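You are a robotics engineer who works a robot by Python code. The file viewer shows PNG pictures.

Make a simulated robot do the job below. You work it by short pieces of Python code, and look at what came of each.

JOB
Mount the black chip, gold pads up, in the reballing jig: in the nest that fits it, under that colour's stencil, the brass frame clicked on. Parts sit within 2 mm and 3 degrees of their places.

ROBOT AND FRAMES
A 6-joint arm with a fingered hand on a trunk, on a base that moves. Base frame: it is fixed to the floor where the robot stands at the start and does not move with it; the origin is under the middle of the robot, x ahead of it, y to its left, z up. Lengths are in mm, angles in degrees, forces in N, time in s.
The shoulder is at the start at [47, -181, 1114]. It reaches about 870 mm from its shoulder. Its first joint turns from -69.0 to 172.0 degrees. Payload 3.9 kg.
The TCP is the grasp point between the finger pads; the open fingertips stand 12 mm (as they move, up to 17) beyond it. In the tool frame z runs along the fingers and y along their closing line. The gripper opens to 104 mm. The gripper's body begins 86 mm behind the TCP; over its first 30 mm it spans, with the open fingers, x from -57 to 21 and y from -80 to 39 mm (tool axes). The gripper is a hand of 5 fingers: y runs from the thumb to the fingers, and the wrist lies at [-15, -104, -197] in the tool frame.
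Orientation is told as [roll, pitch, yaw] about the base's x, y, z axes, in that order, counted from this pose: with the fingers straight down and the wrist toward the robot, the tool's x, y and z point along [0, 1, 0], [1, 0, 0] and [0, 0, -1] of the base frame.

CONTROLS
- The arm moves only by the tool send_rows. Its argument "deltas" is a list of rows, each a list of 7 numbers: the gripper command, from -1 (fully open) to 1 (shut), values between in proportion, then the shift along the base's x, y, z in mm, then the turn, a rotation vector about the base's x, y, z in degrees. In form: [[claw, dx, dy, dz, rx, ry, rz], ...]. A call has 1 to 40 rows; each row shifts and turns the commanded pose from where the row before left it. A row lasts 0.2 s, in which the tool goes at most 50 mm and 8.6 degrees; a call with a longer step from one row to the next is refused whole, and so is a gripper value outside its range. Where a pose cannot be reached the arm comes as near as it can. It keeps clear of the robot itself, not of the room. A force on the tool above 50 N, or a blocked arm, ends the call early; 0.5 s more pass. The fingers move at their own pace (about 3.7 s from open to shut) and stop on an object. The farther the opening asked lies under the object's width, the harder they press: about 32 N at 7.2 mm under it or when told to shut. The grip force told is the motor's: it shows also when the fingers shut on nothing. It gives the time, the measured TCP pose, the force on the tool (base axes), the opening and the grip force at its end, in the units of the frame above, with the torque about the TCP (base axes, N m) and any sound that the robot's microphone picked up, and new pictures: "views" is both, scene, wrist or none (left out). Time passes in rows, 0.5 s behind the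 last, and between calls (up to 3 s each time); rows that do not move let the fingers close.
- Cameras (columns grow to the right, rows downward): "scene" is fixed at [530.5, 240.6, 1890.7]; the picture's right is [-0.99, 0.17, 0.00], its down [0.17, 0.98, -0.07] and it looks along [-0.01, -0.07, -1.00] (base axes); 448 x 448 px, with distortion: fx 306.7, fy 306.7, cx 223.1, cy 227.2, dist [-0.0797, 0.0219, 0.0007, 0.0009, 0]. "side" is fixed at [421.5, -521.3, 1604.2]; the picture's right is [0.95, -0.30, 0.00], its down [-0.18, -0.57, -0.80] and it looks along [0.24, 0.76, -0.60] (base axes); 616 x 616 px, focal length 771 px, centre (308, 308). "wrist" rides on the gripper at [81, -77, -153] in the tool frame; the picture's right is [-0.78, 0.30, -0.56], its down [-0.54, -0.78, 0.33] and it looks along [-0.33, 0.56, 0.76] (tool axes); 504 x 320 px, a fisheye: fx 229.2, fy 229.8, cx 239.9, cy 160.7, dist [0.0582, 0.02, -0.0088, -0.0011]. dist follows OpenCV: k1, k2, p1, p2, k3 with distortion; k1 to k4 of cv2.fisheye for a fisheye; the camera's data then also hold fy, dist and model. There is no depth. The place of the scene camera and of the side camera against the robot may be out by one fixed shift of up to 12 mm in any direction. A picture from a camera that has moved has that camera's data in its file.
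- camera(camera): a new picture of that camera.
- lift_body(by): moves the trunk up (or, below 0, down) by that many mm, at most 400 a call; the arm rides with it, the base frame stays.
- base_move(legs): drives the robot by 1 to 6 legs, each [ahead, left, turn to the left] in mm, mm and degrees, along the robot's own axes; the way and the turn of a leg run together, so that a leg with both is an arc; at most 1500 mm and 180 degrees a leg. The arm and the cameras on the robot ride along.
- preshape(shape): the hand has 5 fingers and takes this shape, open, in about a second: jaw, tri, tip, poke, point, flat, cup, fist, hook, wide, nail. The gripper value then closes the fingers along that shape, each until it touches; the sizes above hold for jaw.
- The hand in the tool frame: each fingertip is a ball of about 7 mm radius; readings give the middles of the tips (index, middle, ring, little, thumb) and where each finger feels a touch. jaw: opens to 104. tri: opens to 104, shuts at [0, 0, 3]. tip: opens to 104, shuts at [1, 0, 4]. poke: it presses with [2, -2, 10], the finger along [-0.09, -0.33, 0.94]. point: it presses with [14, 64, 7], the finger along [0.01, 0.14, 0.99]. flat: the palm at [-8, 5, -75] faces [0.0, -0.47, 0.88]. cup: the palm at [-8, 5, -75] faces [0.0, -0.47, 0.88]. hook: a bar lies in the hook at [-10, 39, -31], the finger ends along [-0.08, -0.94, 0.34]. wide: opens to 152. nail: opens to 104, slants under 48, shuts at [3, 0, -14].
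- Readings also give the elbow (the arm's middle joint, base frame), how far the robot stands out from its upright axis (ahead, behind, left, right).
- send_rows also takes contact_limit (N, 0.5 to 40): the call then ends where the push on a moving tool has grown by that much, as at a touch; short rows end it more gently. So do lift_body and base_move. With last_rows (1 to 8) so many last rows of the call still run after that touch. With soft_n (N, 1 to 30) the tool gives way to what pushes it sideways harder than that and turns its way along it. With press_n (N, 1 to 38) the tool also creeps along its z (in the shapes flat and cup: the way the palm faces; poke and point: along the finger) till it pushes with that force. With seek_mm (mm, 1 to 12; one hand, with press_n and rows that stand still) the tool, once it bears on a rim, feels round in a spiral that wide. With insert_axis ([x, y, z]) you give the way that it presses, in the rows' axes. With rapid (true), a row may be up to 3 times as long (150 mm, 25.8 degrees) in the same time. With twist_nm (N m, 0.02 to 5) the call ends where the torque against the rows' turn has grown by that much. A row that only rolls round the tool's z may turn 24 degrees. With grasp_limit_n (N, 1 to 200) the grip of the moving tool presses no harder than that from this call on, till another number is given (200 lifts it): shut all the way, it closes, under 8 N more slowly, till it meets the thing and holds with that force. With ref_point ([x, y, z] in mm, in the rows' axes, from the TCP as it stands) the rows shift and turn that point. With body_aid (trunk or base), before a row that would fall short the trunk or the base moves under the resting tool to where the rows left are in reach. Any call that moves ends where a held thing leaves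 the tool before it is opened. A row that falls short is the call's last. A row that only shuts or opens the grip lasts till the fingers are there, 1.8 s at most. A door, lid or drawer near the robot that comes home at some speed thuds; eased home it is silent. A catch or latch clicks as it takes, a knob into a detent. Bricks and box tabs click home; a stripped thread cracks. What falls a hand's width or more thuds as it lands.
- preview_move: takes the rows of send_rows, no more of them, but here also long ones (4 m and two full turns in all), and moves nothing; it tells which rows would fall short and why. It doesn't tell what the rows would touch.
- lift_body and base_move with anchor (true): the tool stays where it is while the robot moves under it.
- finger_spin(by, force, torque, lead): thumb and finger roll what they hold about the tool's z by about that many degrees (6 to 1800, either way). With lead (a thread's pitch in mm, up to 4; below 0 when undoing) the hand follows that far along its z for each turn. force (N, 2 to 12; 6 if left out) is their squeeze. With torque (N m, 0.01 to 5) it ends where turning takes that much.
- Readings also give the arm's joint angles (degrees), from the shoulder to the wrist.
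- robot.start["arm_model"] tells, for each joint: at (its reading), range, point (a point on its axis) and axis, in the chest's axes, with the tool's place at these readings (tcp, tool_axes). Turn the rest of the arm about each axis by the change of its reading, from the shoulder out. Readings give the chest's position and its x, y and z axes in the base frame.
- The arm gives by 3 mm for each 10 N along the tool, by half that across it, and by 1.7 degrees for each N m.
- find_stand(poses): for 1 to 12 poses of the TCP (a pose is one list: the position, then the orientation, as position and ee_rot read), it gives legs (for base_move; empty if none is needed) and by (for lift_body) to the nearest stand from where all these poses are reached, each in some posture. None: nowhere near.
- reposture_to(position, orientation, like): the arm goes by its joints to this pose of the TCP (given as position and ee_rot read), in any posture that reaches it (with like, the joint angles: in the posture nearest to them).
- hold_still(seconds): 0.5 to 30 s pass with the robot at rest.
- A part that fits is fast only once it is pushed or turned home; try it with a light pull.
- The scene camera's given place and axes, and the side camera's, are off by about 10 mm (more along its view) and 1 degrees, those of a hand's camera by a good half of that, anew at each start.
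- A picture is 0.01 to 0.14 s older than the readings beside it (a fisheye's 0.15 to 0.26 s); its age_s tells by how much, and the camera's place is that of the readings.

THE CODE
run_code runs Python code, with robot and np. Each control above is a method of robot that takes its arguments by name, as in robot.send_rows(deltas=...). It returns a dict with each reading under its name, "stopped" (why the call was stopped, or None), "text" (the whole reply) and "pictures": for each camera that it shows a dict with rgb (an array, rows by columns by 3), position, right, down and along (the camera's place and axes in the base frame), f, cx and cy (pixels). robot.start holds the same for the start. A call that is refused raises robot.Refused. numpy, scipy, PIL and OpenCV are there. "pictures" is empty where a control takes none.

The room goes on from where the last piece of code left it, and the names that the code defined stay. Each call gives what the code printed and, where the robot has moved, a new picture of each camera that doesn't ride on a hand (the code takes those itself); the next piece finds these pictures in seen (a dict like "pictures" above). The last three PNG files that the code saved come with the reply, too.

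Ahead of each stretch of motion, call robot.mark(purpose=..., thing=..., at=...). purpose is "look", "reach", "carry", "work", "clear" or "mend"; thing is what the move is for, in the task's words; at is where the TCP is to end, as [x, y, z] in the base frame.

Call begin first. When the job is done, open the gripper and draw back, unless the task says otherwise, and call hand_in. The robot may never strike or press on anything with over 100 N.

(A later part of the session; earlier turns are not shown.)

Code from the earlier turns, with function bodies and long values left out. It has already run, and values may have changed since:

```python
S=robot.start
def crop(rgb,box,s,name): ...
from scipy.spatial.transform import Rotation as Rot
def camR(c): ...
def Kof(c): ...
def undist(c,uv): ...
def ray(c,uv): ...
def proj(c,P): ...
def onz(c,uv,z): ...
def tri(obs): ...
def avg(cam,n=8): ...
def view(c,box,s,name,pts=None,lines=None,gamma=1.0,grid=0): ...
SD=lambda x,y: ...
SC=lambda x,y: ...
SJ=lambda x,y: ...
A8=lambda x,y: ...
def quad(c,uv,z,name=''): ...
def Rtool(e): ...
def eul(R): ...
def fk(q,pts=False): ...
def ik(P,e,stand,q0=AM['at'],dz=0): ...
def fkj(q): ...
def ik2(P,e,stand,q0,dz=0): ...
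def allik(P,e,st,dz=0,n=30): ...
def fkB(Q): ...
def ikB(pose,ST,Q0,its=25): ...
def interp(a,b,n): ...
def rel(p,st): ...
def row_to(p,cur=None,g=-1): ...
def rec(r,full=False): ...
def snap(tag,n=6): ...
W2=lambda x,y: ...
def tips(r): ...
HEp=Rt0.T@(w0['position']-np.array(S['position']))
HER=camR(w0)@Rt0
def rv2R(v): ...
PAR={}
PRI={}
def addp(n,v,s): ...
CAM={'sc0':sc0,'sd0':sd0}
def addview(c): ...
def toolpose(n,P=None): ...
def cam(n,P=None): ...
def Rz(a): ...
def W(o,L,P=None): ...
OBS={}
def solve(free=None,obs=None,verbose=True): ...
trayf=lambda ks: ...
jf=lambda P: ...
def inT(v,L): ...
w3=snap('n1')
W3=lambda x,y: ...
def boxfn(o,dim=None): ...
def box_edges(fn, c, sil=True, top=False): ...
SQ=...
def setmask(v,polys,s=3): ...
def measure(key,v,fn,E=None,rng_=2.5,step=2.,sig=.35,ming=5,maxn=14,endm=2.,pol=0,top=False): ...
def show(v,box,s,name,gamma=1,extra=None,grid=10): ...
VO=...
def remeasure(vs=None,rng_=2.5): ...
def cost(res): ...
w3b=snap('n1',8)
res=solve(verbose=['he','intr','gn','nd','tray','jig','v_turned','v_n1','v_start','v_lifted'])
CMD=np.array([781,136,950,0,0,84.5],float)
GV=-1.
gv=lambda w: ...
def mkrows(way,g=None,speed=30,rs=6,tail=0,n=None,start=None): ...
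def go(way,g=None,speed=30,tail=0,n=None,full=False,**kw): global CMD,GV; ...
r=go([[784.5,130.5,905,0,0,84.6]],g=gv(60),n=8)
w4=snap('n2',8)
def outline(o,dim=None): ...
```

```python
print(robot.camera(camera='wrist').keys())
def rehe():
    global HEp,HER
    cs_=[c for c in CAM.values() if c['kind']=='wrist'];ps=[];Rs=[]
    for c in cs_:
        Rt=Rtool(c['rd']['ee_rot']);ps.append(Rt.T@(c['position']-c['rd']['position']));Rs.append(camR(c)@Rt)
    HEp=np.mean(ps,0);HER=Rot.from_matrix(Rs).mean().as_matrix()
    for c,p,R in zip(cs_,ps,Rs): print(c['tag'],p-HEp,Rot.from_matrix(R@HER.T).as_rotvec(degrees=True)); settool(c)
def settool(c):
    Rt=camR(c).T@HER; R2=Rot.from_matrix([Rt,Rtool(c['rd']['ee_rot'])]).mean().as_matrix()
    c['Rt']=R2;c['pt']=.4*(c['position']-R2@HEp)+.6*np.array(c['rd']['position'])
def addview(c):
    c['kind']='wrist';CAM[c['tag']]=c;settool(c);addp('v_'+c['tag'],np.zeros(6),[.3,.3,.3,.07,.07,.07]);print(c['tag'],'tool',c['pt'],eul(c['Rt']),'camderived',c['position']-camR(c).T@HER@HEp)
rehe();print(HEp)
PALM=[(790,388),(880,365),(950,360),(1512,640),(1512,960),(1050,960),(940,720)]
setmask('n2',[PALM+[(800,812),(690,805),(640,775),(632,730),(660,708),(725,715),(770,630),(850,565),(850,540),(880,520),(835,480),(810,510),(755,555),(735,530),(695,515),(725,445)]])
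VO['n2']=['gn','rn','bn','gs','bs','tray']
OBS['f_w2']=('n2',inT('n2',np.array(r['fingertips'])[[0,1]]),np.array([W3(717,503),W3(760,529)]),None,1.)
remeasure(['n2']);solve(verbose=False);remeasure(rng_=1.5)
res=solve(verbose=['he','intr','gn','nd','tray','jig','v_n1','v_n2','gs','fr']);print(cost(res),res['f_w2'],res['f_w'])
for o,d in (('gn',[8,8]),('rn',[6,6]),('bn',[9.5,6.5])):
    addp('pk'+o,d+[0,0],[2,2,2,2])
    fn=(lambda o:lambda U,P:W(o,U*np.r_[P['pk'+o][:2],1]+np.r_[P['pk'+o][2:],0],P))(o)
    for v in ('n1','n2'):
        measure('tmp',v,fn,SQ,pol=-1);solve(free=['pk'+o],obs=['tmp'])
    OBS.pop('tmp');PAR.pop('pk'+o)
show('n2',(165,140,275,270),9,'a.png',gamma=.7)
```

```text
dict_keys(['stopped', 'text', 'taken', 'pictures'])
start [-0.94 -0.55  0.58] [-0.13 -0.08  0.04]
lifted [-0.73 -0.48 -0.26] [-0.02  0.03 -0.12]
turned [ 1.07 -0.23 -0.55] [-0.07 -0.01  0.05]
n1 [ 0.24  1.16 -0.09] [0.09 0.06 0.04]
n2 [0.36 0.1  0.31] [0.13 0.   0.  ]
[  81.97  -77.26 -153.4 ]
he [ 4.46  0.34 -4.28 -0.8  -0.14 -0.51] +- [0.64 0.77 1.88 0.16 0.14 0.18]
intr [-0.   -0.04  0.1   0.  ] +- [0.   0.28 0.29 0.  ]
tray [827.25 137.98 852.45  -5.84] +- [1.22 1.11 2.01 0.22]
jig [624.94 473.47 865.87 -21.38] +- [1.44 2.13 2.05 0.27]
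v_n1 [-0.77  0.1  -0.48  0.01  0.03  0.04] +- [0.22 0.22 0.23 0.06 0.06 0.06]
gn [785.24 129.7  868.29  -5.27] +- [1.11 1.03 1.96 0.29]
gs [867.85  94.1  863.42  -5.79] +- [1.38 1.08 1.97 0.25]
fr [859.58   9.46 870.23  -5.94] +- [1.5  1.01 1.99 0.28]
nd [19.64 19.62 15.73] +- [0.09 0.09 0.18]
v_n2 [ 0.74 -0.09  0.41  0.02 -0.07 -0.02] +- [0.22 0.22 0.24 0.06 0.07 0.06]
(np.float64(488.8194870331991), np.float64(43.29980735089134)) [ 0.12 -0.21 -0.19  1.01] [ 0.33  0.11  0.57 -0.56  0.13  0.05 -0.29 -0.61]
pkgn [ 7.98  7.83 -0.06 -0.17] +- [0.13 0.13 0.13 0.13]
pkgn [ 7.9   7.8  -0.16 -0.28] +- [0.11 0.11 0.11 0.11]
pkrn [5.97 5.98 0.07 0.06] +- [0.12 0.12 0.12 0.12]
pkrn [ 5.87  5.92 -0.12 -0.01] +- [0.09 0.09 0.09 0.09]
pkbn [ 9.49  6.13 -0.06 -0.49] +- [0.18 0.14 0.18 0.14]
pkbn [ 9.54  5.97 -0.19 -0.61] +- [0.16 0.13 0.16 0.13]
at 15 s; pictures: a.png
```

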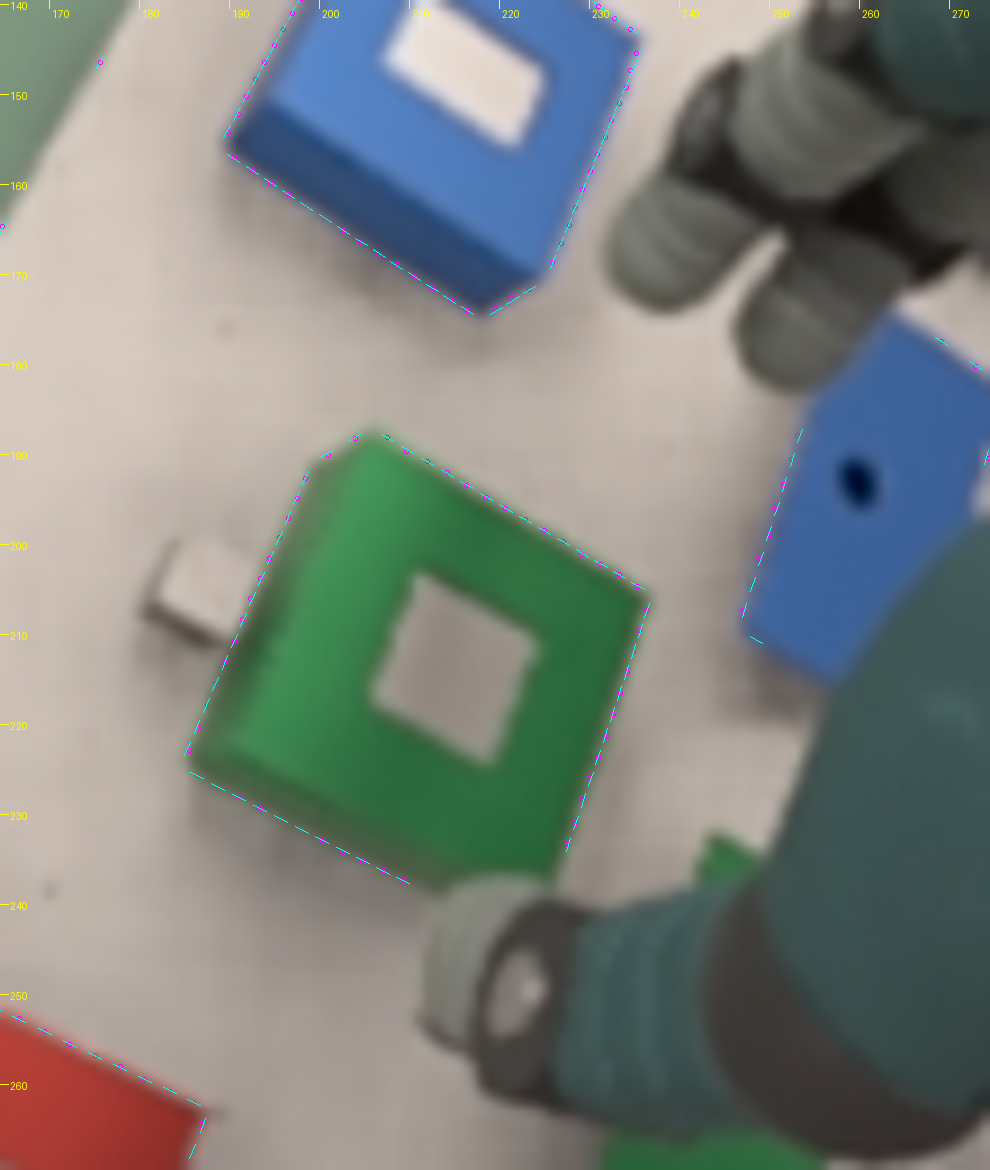

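```python
CAM['n1']['cmd']=np.array([781,136,950,0,0,84.5]);CAM['n2']['cmd']=CMD.copy()
robot.mark(purpose='reach',thing='green nest',at=[785.3,129.9,867])
r=go([[785.3,129.9,867,0,0,84.6]],speed=15,n=5)
r=rec(robot.send_rows(deltas=[[1,0,0,0,0,0,0]],grasp_limit_n=12),True);GV=1.
```

```text
t 16.0 pos [785.5, 129.7, 868.5] rot [0.1, -0.2, 84.4] F [0.2, 0.6, 2.3] M [0.09, -0.04, -0.02] open 59.0 ff 0.0 q [21.8, 35.5, 0.0, 79.4, 57.4, -73.9, -41.1] stopped None
tips [[8.1, 36.9, 3.6], [-9.4, 36.8, 4.1], [-25.3, -7.0, -55.2], [-37.2, -8.3, -62.0], [-0.3, -37.8, 3.5]] ['touch: [[12.1, 39.5, 9.5], [-13.0, 35.9, 12.1], -, -, -]', "joints allow a turn about the tool's z of: [170.0, -40.0]"]
time_s: 18.0
position: [785.6, 129.2, 868.6]
ee_rot: [0.1, -0.1, 84.4]
wrist_force: [0.6, -0.9, 2.0]
mean force: [0.16, 0.17, 2.34]
moment: [-0.05, 0.01, -0.03]
opening: 34.6
finger_force: 12.0
shape: tri
fingertips: [[8.4, 22.8, 4.4], [-8.4, 23.5, 3.7], [-24.9, -8.3, -60.8], [-36.4, -8.0, -66.0], [-0.3, -26.8, 3.8]]
touch: [[8.5, 19.0, 5.1], [-9.5, 18.7, 4.1], -, -, [0.4, -23.0, 3.9]]
joint angles: [21.8, 35.5, 0.0, 79.4, 57.4, -74.0, -41.1]
elbow: [513.9, -134.7, 1049.5]
joints allow a turn about the tool's z of: [170.0, -40.0]
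trunk travel left (down, up): [-395.0, 62.0]
robot x, y, heading: [142.9, -6.0, 50.1]
stands out: [574.0, 288.0, 290.0, 533.0]
chest position: [126.7, -26.0, 1292.0]
chest axes: [[0.6369, 0.7709, -0.0122], [-0.7709, 0.6369, 0.0034], [0.0103, 0.0072, 0.9999]]
at 18 s; pictures: scene, side
```

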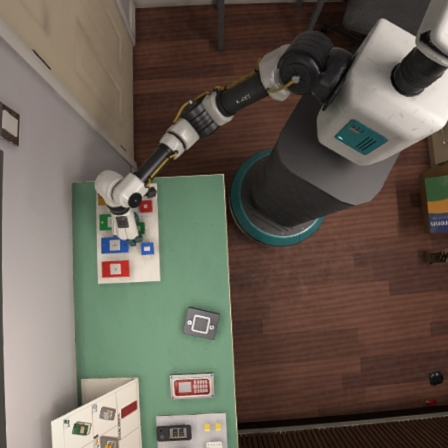

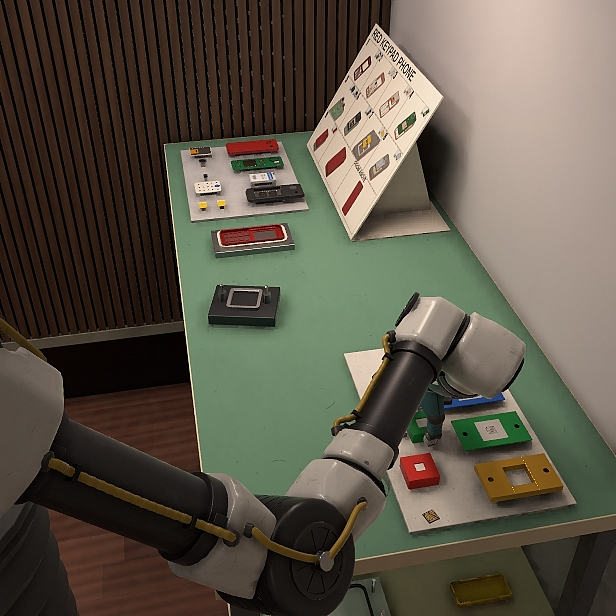

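```python
def shot(tag,n=8):
    c=snap(tag,n);c['cmd']=CMD.copy();addview(c);return c
w5=shot('n3')
show('n3',(0,0,504,320),3,'c.png',extra=[outline(o) for o in ('gn','rn','bn','gs','bs','rs')],grid=0)
```

```text
n3 tool [785.11 129.87 868.01] [ 0.13 -0.02 84.39] camderived [784.27 130.65 866.97]
at 18 s; pictures: c.png
```

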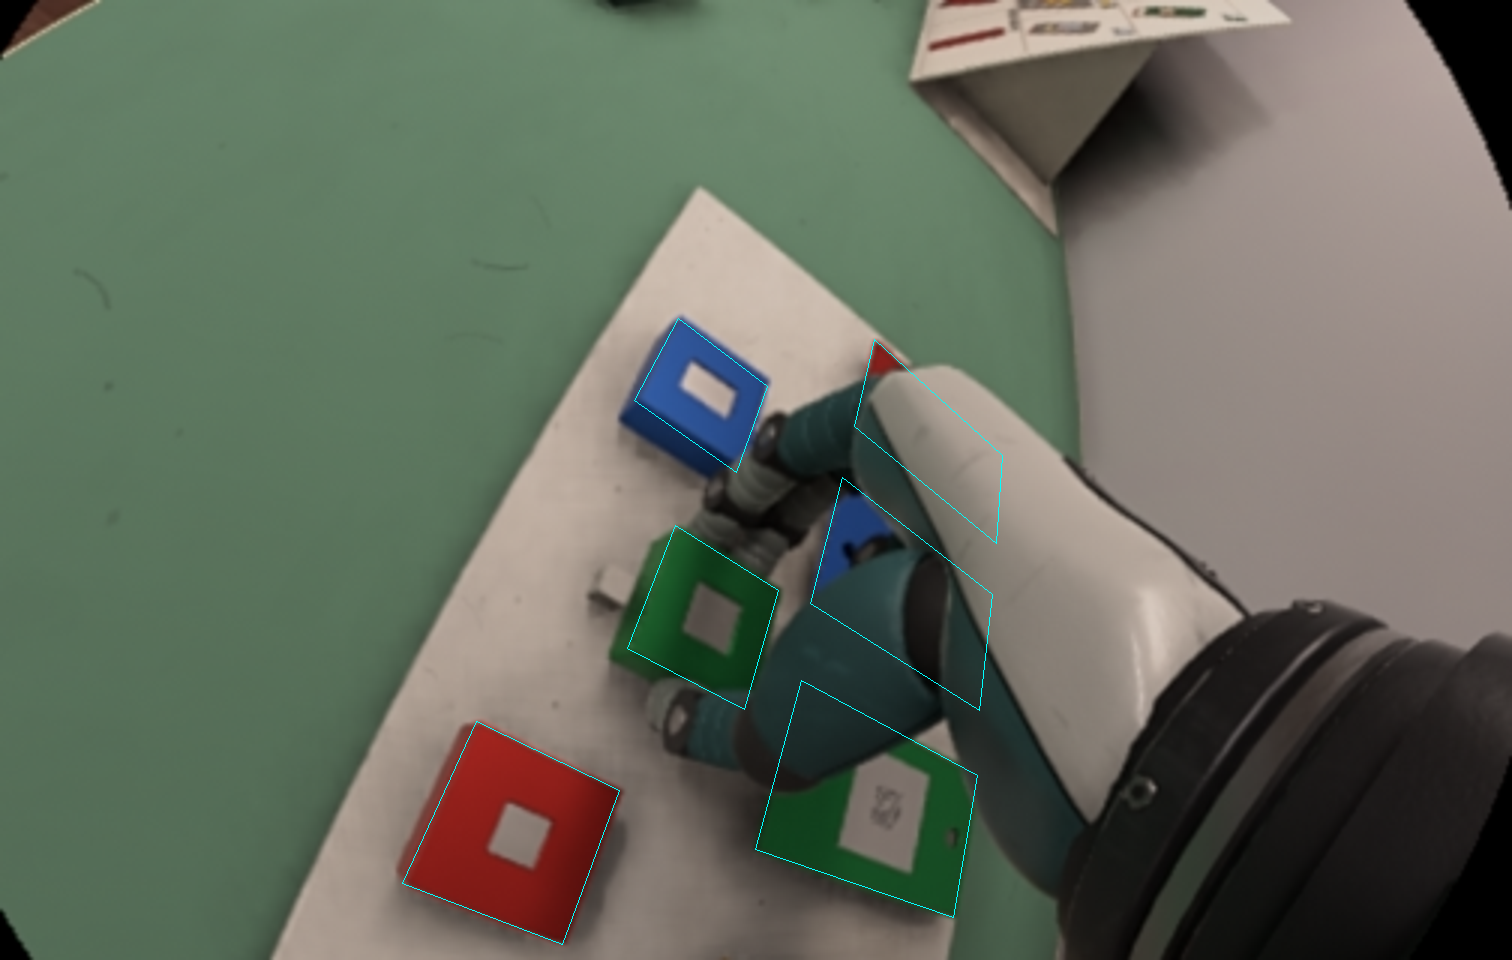

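```python
def settool(c):
    Rt=camR(c).T@HER; Rs=[Rt,Rtool(c['rd']['ee_rot'])]; R2=Rot.from_matrix(Rs).mean().as_matrix()
    p=.4*(c['position']-R2@HEp)+.6*np.array(c['rd']['position'])
    if c.get('cmd') is not None: p=.5*p+.5*(c['cmd'][:3]+[0,0,.5])
    c['Rt']=R2;c['pt']=p
w5['cmd'][2]+=.7
rehe()
setmask('n3',[[(780,410),(870,370),(950,360),(1512,640),(1512,960),(1050,960),(940,720),(800,795),(740,770),(660,750),(640,710),(660,675),(745,690),(790,610),(850,560),(845,540),(890,520),(850,480),(800,540),(765,572),(688,522),(710,475),(750,455)]])
VO['n3']=['rn','bn','gs','tray']
PRI['tray'][0][2]=857;PRI['tray'][1][2]=.6
remeasure(['n3']);solve(verbose=False);remeasure(rng_=1.5)
res=solve(verbose=['he','intr','gn','nd','tray','jig','v_n1','v_n2','v_n3','gs','fr','sdm','fd','jh','jigd']);print(cost(res),res['f_w2'],res['f_w'])
def sq(h,z,hy=None): hy=hy or h; return np.array([[-h,-hy,z],[h,-hy,z],[h,hy,z],[-h,hy,z],[-h,-hy,z]])
def circ(x,y,z,rr,n=24): t=np.linspace(0,2*np.pi,n+1); return np.c_[x+rr*np.cos(t),y+rr*np.sin(t),z+0*t]
ex=[W('jig',L) for L in [sq(20.5,0),sq(25.5,5),sq(25.5,0)]+[circ(s*36,0,z,rr) for s in(-1,1) for z,rr in ((0,6),(16,6),(28,2.5))]]+[outline('jig')]
show('sd0',(200,270,290,335),13,'a.png',gamma=.6,extra=ex)
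show('turned',(65,110,130,165),16,'b.png',gamma=.6,extra=ex)
show('n1',(140,0,225,50),14,'c.png',gamma=.6,extra=ex)
```

```text
start [-1.15 -0.84  0.36] [-0.15 -0.1   0.04]
lifted [-0.95 -0.78 -0.48] [-0.04  0.01 -0.12]
turned [ 0.85 -0.53 -0.77] [-0.09 -0.04  0.05]
n1 [ 0.02  0.87 -0.3 ] [0.08 0.03 0.04]
n2 [ 0.14 -0.19  0.09] [ 0.11 -0.02 -0.  ]
n3 [1.08 1.47 1.1 ] [0.09 0.11 0.  ]
he [ 4.04  0.16 -6.87 -0.77 -0.28 -0.49] +- [0.62 0.71 1.02 0.15 0.13 0.17]
intr [-0.   -0.21  0.14  0.  ] +- [0.   0.28 0.29 0.  ]
tray [825.18 136.29 856.83  -5.9 ] +- [0.67 0.71 0.57 0.22]
jig [624.9  468.89 870.65 -21.43] +- [1.39 1.37 0.84 0.26]
jigd [52.23 41.49] +- [0.18 0.25]
v_n1 [-0.4   0.1  -0.3   0.04  0.1   0.04] +- [0.19 0.19 0.22 0.06 0.06 0.05]
gn [783.33 127.92 873.09  -5.31] +- [0.65 0.66 0.66 0.29]
gs [865.22  92.61 868.09  -5.9 ] +- [0.76 0.77 0.64 0.24]
fr [856.95   8.79 874.79  -6.01] +- [0.92 0.84 0.75 0.28]
nd [19.42 19.37 15.62] +- [0.07 0.07 0.15]
sdm [45.54 26.53  1.36] +- [0.16 0.1  0.13]
fd [45.57 26.64  9.02] +- [0.2  0.22 0.55]
jh [18.76] +- [0.41]
v_n2 [ 0.41  0.04  1.    0.06 -0.03 -0.01] +- [0.18 0.18 0.19 0.06 0.06 0.05]
v_n3 [-0.06 -0.14 -0.67 -0.05 -0.1  -0.  ] +- [0.19 0.19 0.21 0.05 0.06 0.05]
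(np.float64(644.450692260596), np.float64(54.84078181526535)) [ 0.16  0.07 -0.34  1.17] [ 0.23  0.55  0.32 -0.23 -0.28  0.3   0.27 -1.7 ]
at 18 s; pictures: a.png, b.png, c.png
```

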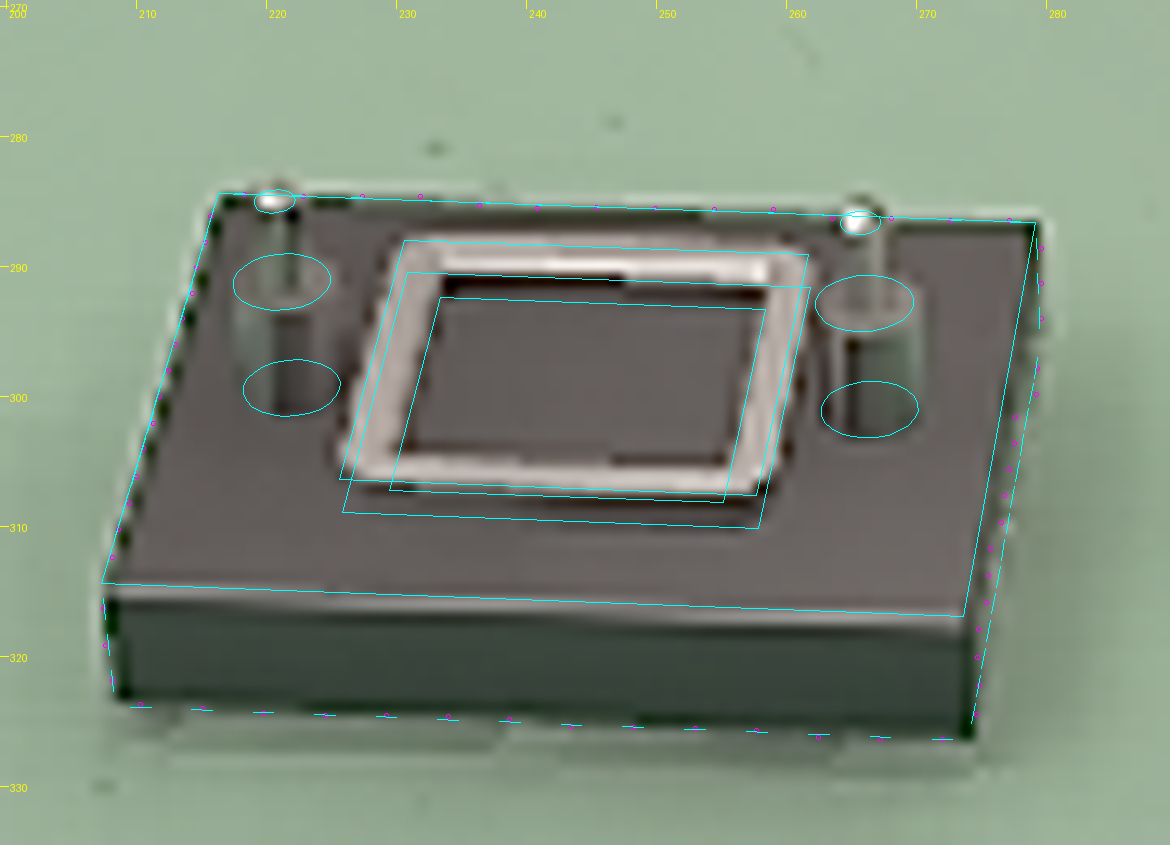

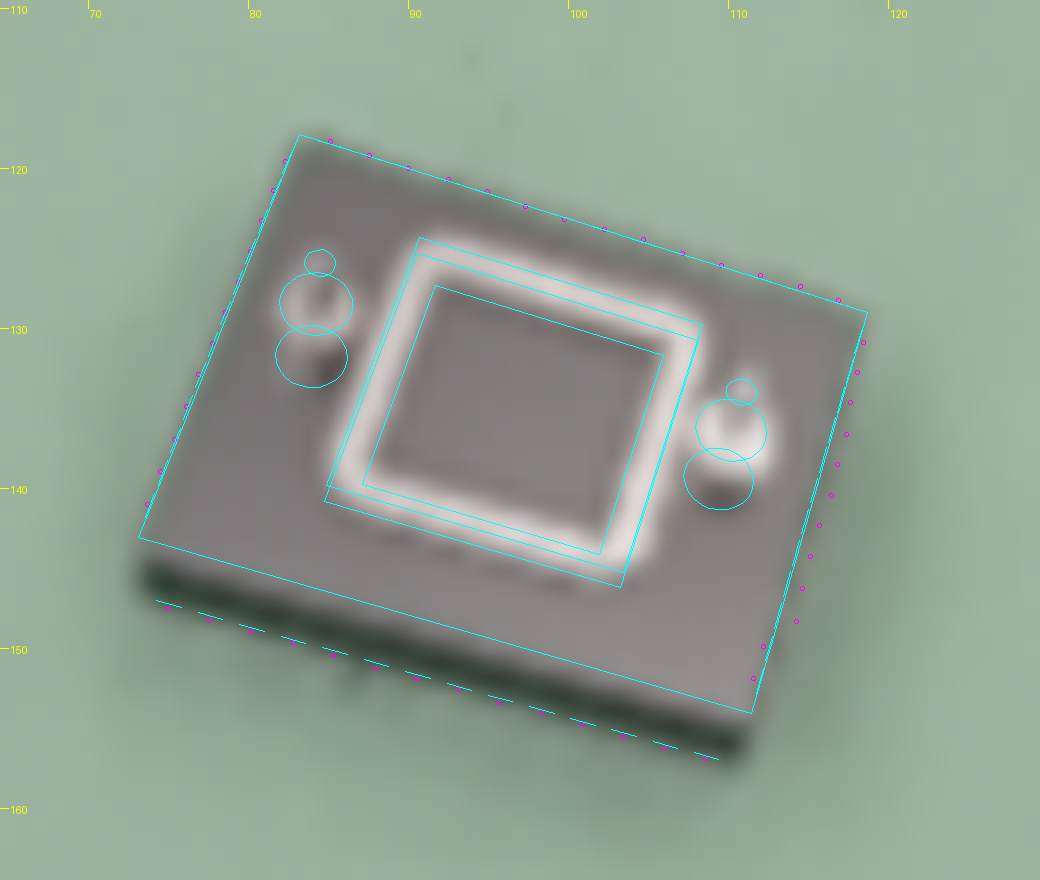

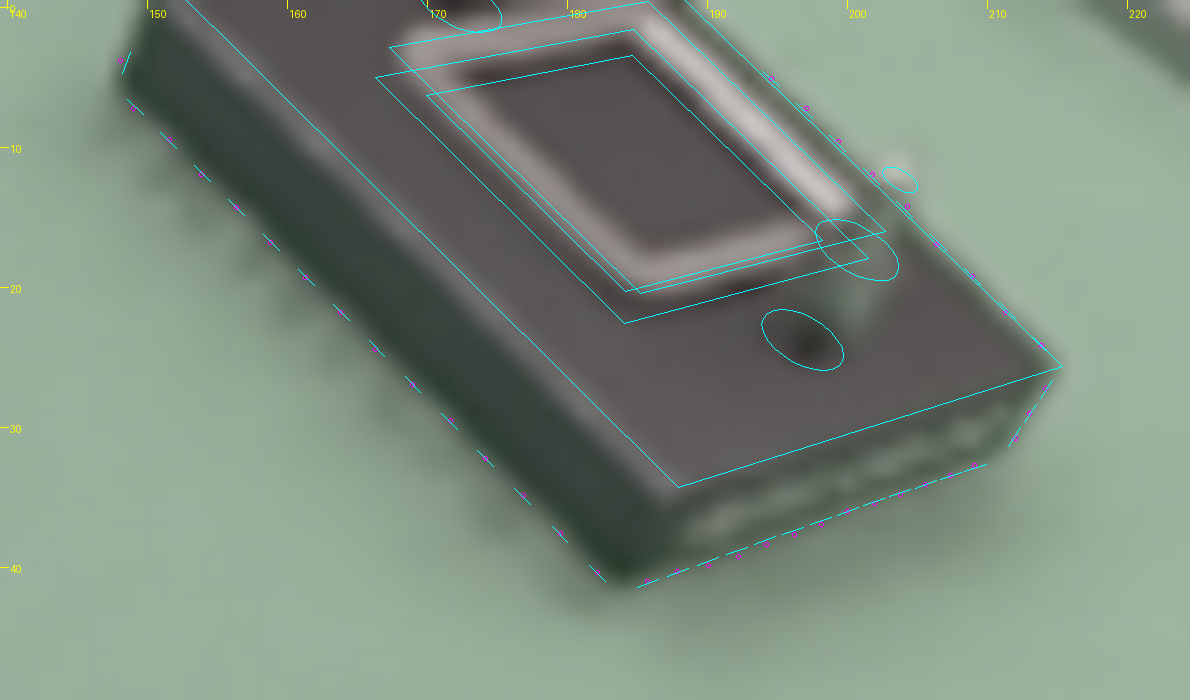

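```python
robot.mark(purpose='mend',thing='green nest',at=[783.8,128.3,872.2])
r=rec(robot.send_rows(deltas=[[gv(46),0,0,0,0,0,0]]));GV=gv(46)
r=go([[783.8,128.3,872.2,0,0,84.7]],n=2)
r=rec(robot.send_rows(deltas=[[1,0,0,0,0,0,0],[1,0,0,0,0,0,0]],grasp_limit_n=12),True);GV=1.
```

```text
t 19.3 pos [785.3, 129.5, 868.6] rot [0.1, -0.2, 84.5] F [-0.5, -0.7, 2.2] M [0.08, 0.01, -0.01] open 46.4 ff 0.1 q [21.8, 35.5, 0.0, 79.4, 57.4, -74.0, -41.1] stopped None
t 20.1 pos [783.3, 127.4, 873.1] rot [0.1, -0.1, 84.5] F [0.1, -0.5, -0.3] M [0.0, 0.05, -0.03] open 46.0 ff 0.1 q [21.1, 36.1, 0.0, 80.9, 57.8, -74.3, -40.1] stopped None
tips [[9.1, 29.3, 3.8], [-9.7, 30.1, 4.2], [-24.9, -7.6, -58.1], [-35.6, -7.8, -63.4], [0.4, -31.9, 2.8]] ["joints allow a turn about the tool's z of: [180.0, -50.0]"]
time_s: 21.7
position: [783.5, 127.7, 873.0]
ee_rot: [0.1, -0.1, 84.5]
wrist_force: [-0.7, -0.6, -1.2]
mean force: [-0.02, 0.02, 0.23]
moment: [-0.04, -0.01, 0.02]
opening: 35.0
finger_force: 12.1
shape: tri
fingertips: [[7.9, 24.8, 4.1], [-9.2, 24.7, 4.6], [-25.2, -6.5, -62.4], [-35.9, -6.4, -68.3], [0.4, -24.2, 2.8]]
touch: [[8.8, 20.0, 3.8], [-8.9, 20.0, 3.1], -, -, [1.2, -19.6, 3.9]]
joint angles: [21.2, 36.1, 0.0, 80.8, 57.8, -74.3, -40.2]
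elbow: [515.5, -140.8, 1052.8]
joints allow a turn about the tool's z of: [180.0, -50.0]
trunk travel left (down, up): [-395.0, 62.0]
robot x, y, heading: [142.9, -6.0, 50.1]
stands out: [572.0, 288.0, 290.0, 532.0]
chest position: [127.1, -25.9, 1292.0]
chest axes: [[0.6368, 0.7709, -0.0124], [-0.7709, 0.6369, 0.0036], [0.0107, 0.0073, 0.9999]]
at 22 s; pictures: scene, side
```

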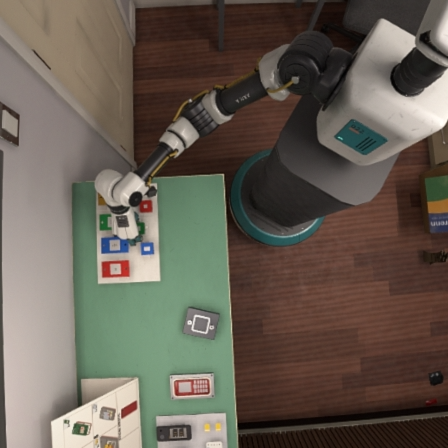

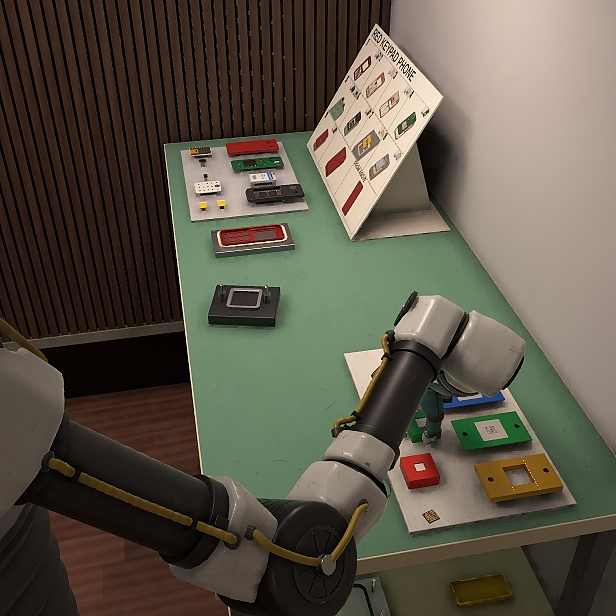

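```python
w6=shot('n4')
robot.mark(purpose='carry',thing='green nest',at=[625,469,887])
r=go([[783.8,128.3,935,0,0,84.7],[660,395,940,0,0,72],[625,469,925,0,0,68.7]],speed=40,tail=0)
```

```text
n4 tool [783.61 128.13 872.67] [ 0.1  -0.04 84.43] camderived [783.37 128.07 872.03]
t 25.5 pos [624.3, 469.3, 926.8] rot [-0.1, 0.2, 68.9] F [0.8, 0.3, -0.8] M [0.01, -0.05, -0.01] open 35.0 ff 12.8 q [47.7, -13.6, 0.0, 55.1, -2.8, -66.4, -11.3] stopped None
tips [[7.9, 24.8, 4.1], [-9.2, 24.7, 4.6], [-25.1, -5.5, -65.0], [-36.9, -6.2, -69.7], [0.4, -24.2, 2.8]] ['touch: [[7.5, 19.4, 4.2], [-9.2, 20.0, 4.3], -, -, [0.9, -19.9, 2.8]]', "joints allow a turn about the tool's z of: [20.0, -40.0]"]
at 25 s; pictures: scene, side
```

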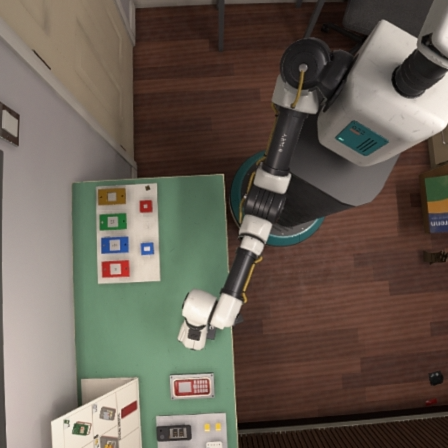

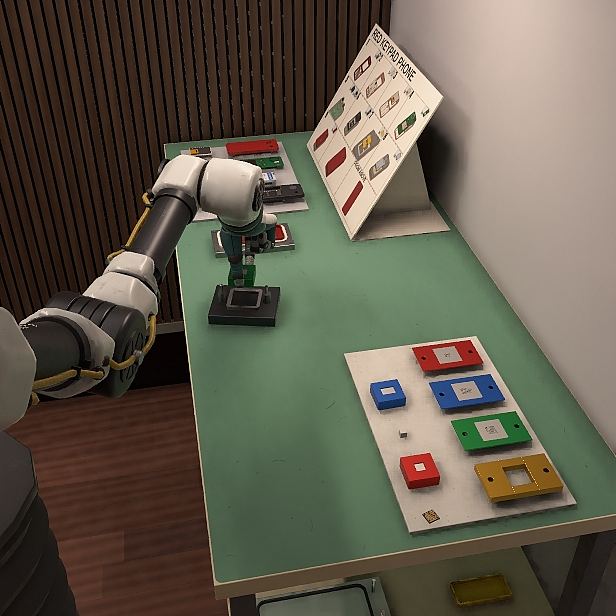

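```python
w7=shot('j1')
def jigex(): return [W('jig',L) for L in [sq(20.5,0),sq(25.5,5)]+[circ(s*36,0,z,rr) for s in(-1,1) for z,rr in ((0,6),(16,6),(28,2.5))]]+[outline('jig')]
show('j1',(0,0,504,320),3,'a.png',grid=0)
show('j1',(140,140,290,280),8,'b.png',extra=jigex(),gamma=.6)
show('n4',(140,140,290,280),8,'c.png',extra=[outline('gn')],gamma=.6)
```

```text
j1 tool [624.68 469.35 925.96] [-0.09  0.14 68.91] camderived [624.5  470.49 925.93]
at 25 s; pictures: a.png, b.png, c.png
```

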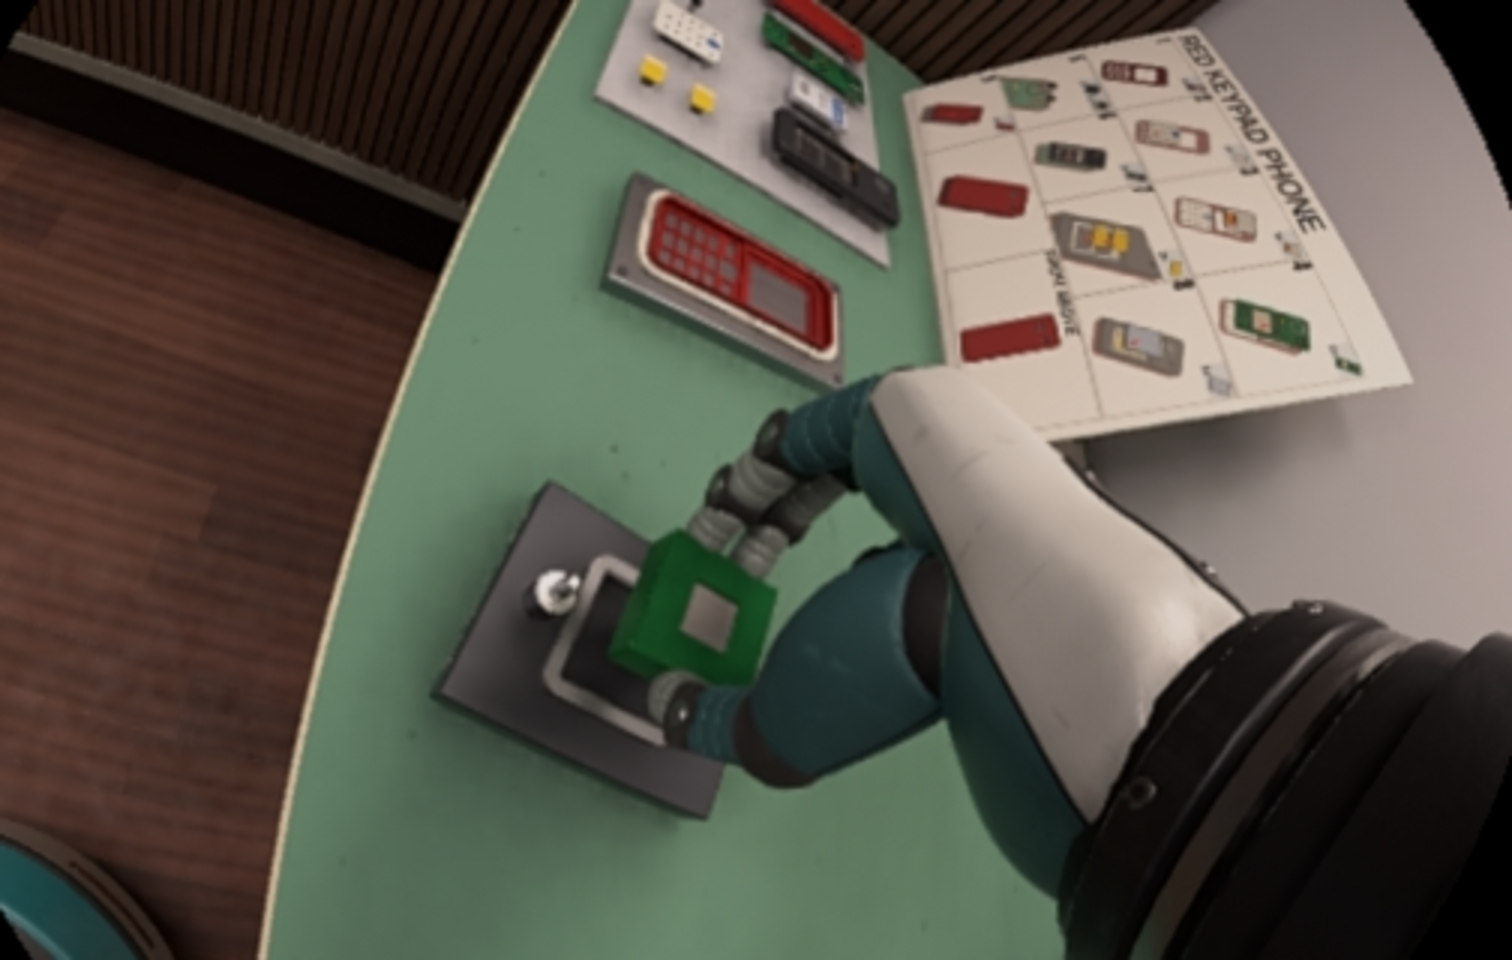

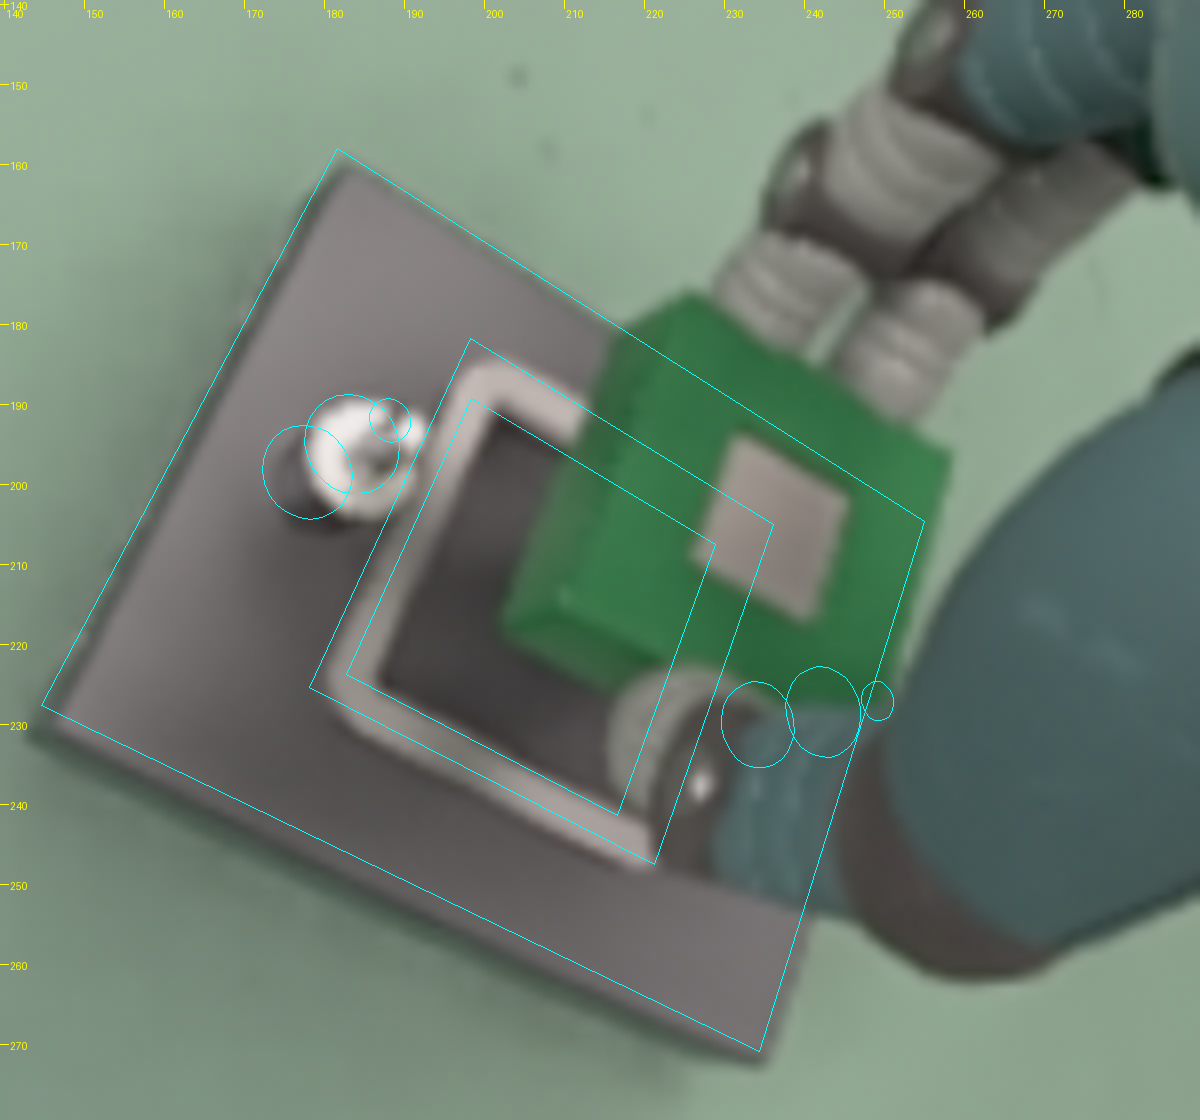

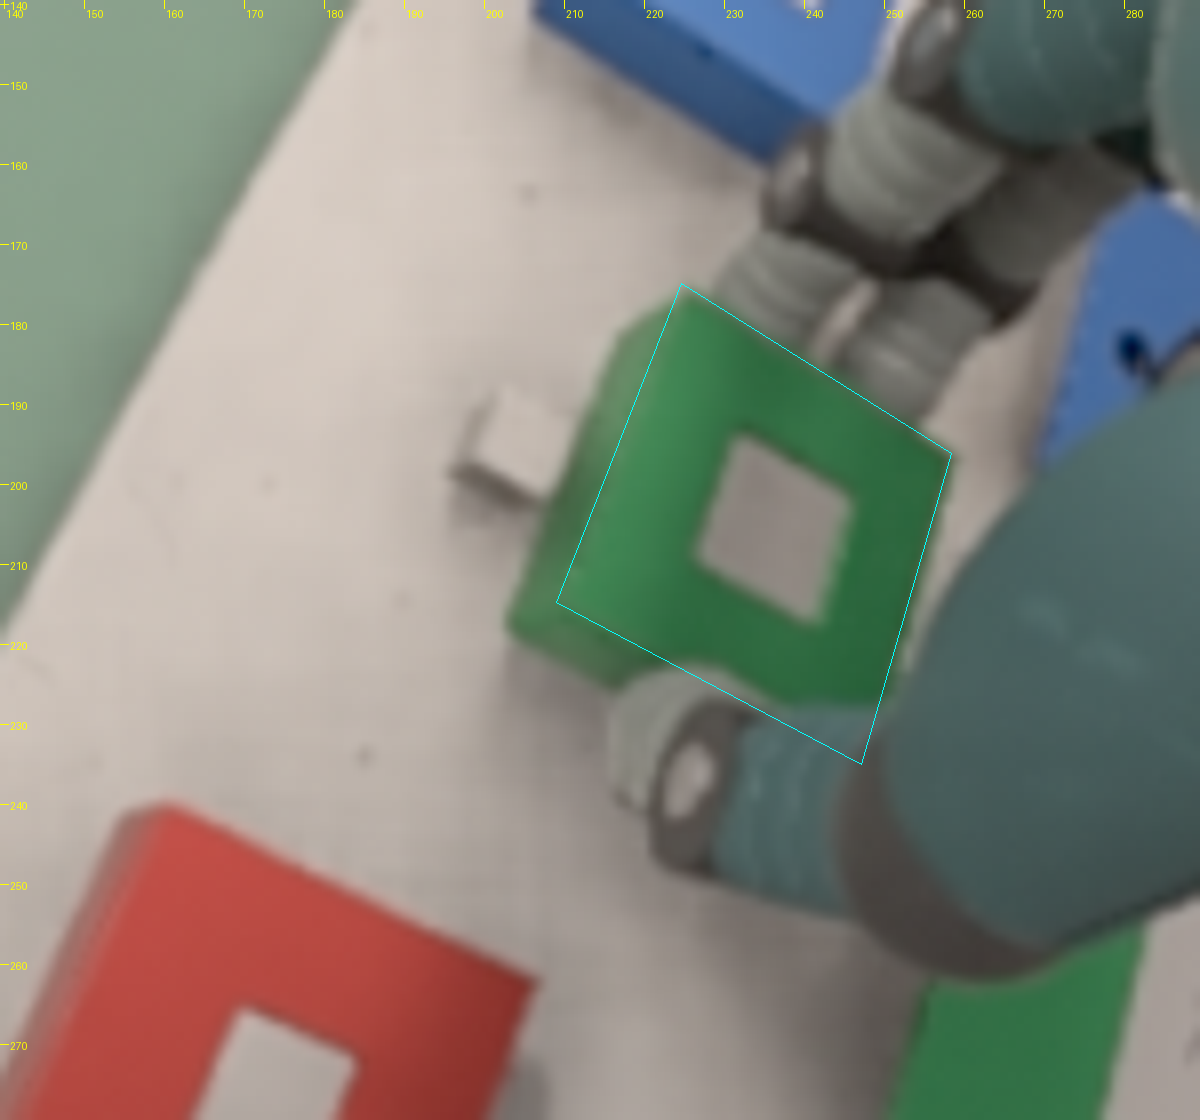

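```python
UP=np.diag([-1.,1,-1])
def H(v,o,L,P=None):
    P=P or PAR;p,R=toolpose(v,P);return p+(P[o][:3]+np.array(L,float)@rv2R(P[o][3:]).T)@(R@UP).T
def sideshot(tag,n=8):
    c=avg('side',n);c['kind']='side';c['tag']=tag;CAM[tag]=c;return c
sideshot('sj1')
addp('hn',[0,0,0,0,0,0],[3,3,3,.5,.5,3])
B8=lambda x,y:(3*(140+x/8),3*(140+y/8))
THUMB=[B8(*p) for p in [(605,740),(630,680),(690,660),(790,705),(880,700),(920,600),(1050,440),(1200,340),(1200,940),(1000,990),(830,920),(660,880)]]
NESTP=[B8(*p) for p in [(690,288),(955,455),(890,705),(620,700),(497,630),(615,330)]]
FING=[B8(*p) for p in [(712,285),(770,160),(900,0),(1200,0),(1200,190),(1000,340),(925,415),(900,405)]]
addp('rim',[25.5,5,20.5,2.5],[2,1.5,1,1]);addp('post',[36,16,6],[1,1.5,1])
rimo=lambda U,P:W('jig',U*P['rim'][0]+[0,0,P['rim'][1]],P)
rimi=lambda U,P:W('jig',U*P['rim'][2]+[0,0,P['rim'][3]],P)
SQs=[(a+(b-a)*.12,b+(a-b)*.12) for a,b in SQ]
hnf=lambda v:(lambda U,P:H(v,'hn',U*P['nd'],P))
PAR['jig'][:2]+=Rz(-21)[:2,:2]@[2,-1.2]
def meas_j1(rg):
    setmask('j1',[PALM+[(900,550)],THUMB,NESTP,FING])
    measure('e_j1_jig','j1',boxfn('jig'),rng_=rg,sig=.6)
    for v in ('j1','sd0','turned'):
        measure(f'e_{v}_ro',v,rimo,SQs,rng_=min(rg,1.5),pol=-1);measure(f'e_{v}_ri',v,rimi,SQs,rng_=min(rg,1.5),pol=1)
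    setmask('j1',[PALM+[(900,550)],THUMB]);measure('e_j1_hn','j1',hnf('j1'),rng_=rg)
for k in list(OBS):
    if k.endswith('_jig'): OBS[k]=OBS[k][:4]+(.7,)
setmask('n4',[PALM+[(900,550)],THUMB,FING,[(750,410),(870,370),(860,480),(740,470)]]);VO['n4']=['rn','bn','gs','tray'];remeasure(['n4'])
addp('gn4',PAR['gn'],[3,3,3,3])
meas_j1(2);solve(verbose=False);meas_j1(1.5)
res=solve(verbose=['he','nd','tray','jig','rim','hn','v_j1','v_n4','gn','jigd','jh']);print(cost(res),{k:round(float(np.sqrt(np.mean(v**2))),2) for k,v in res.items() if 'j1' in k or '_r' in k[-3:-1]})
show('j1',(140,140,290,280),8,'b.png',extra=jigex()[2:-1],gamma=.6)
def hbox(v,o,d): return [H(v,o,sq(d[0],z,d[1])) for z in (0,-d[2])]
show('sj1',(200,245,290,335),12,'a.png',extra=hbox('j1','hn',PAR['nd']),gamma=.6)
```

```text
he [ 3.5   0.26 -5.83 -0.75 -0.38 -0.58] +- [0.56 0.59 0.93 0.1  0.11 0.07]
tray [825.03 136.14 857.05  -6.03] +- [0.6  0.61 0.54 0.07]
jig [626.51 467.42 871.12 -21.58] +- [0.69 0.62 0.77 0.16]
jigd [51.87 42.12] +- [0.14 0.19]
gn [783.25 127.83 873.37  -5.44] +- [0.61 0.61 0.61 0.2 ]
nd [19.32 19.27 15.55] +- [0.04 0.05 0.13]
jh [17.74] +- [0.5]
v_n4 [-0.1   0.27 -0.68 -0.02 -0.08  0.  ] +- [0.16 0.16 0.17 0.05 0.05 0.04]
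v_j1 [-0.06  0.06  0.02  0.01  0.01 -0.  ] +- [0.29 0.29 0.29 0.07 0.07 0.07]
hn [ 0.01 -0.87  1.24  0.02  0.09  0.23] +- [0.6  0.66 0.79 0.48 0.45 0.34]
rim [26.41  5.71 20.76  4.55] +- [0.08 0.31 0.09 0.31]
(np.float64(750.5671281496107), np.float64(71.73228908654545)) {'e_sc0_rn': 0.1, 'e_sc0_rs': 0.12, 'e_n2_rn': 0.12, 'e_sd0_rn': 0.14, 'e_sd0_rs': 0.2, 'e_sd0_ro': 0.37, 'e_sd0_ri': 0.26, 'e_n1_rn': 0.18, 'e_n1_rs': 0.13, 'e_turned_rn': 0.12, 'e_turned_rs': 0.16, 'e_turned_ro': 0.3, 'e_turned_ri': 0.13, 'e_n3_rn': 0.12, 'e_n4_rn': 0.15, 'e_j1_jig': 0.36, 'e_j1_ro': 0.42, 'e_j1_ri': 0.24, 'e_j1_hn': 0.19}
at 25 s; pictures: b.png, a.png
```

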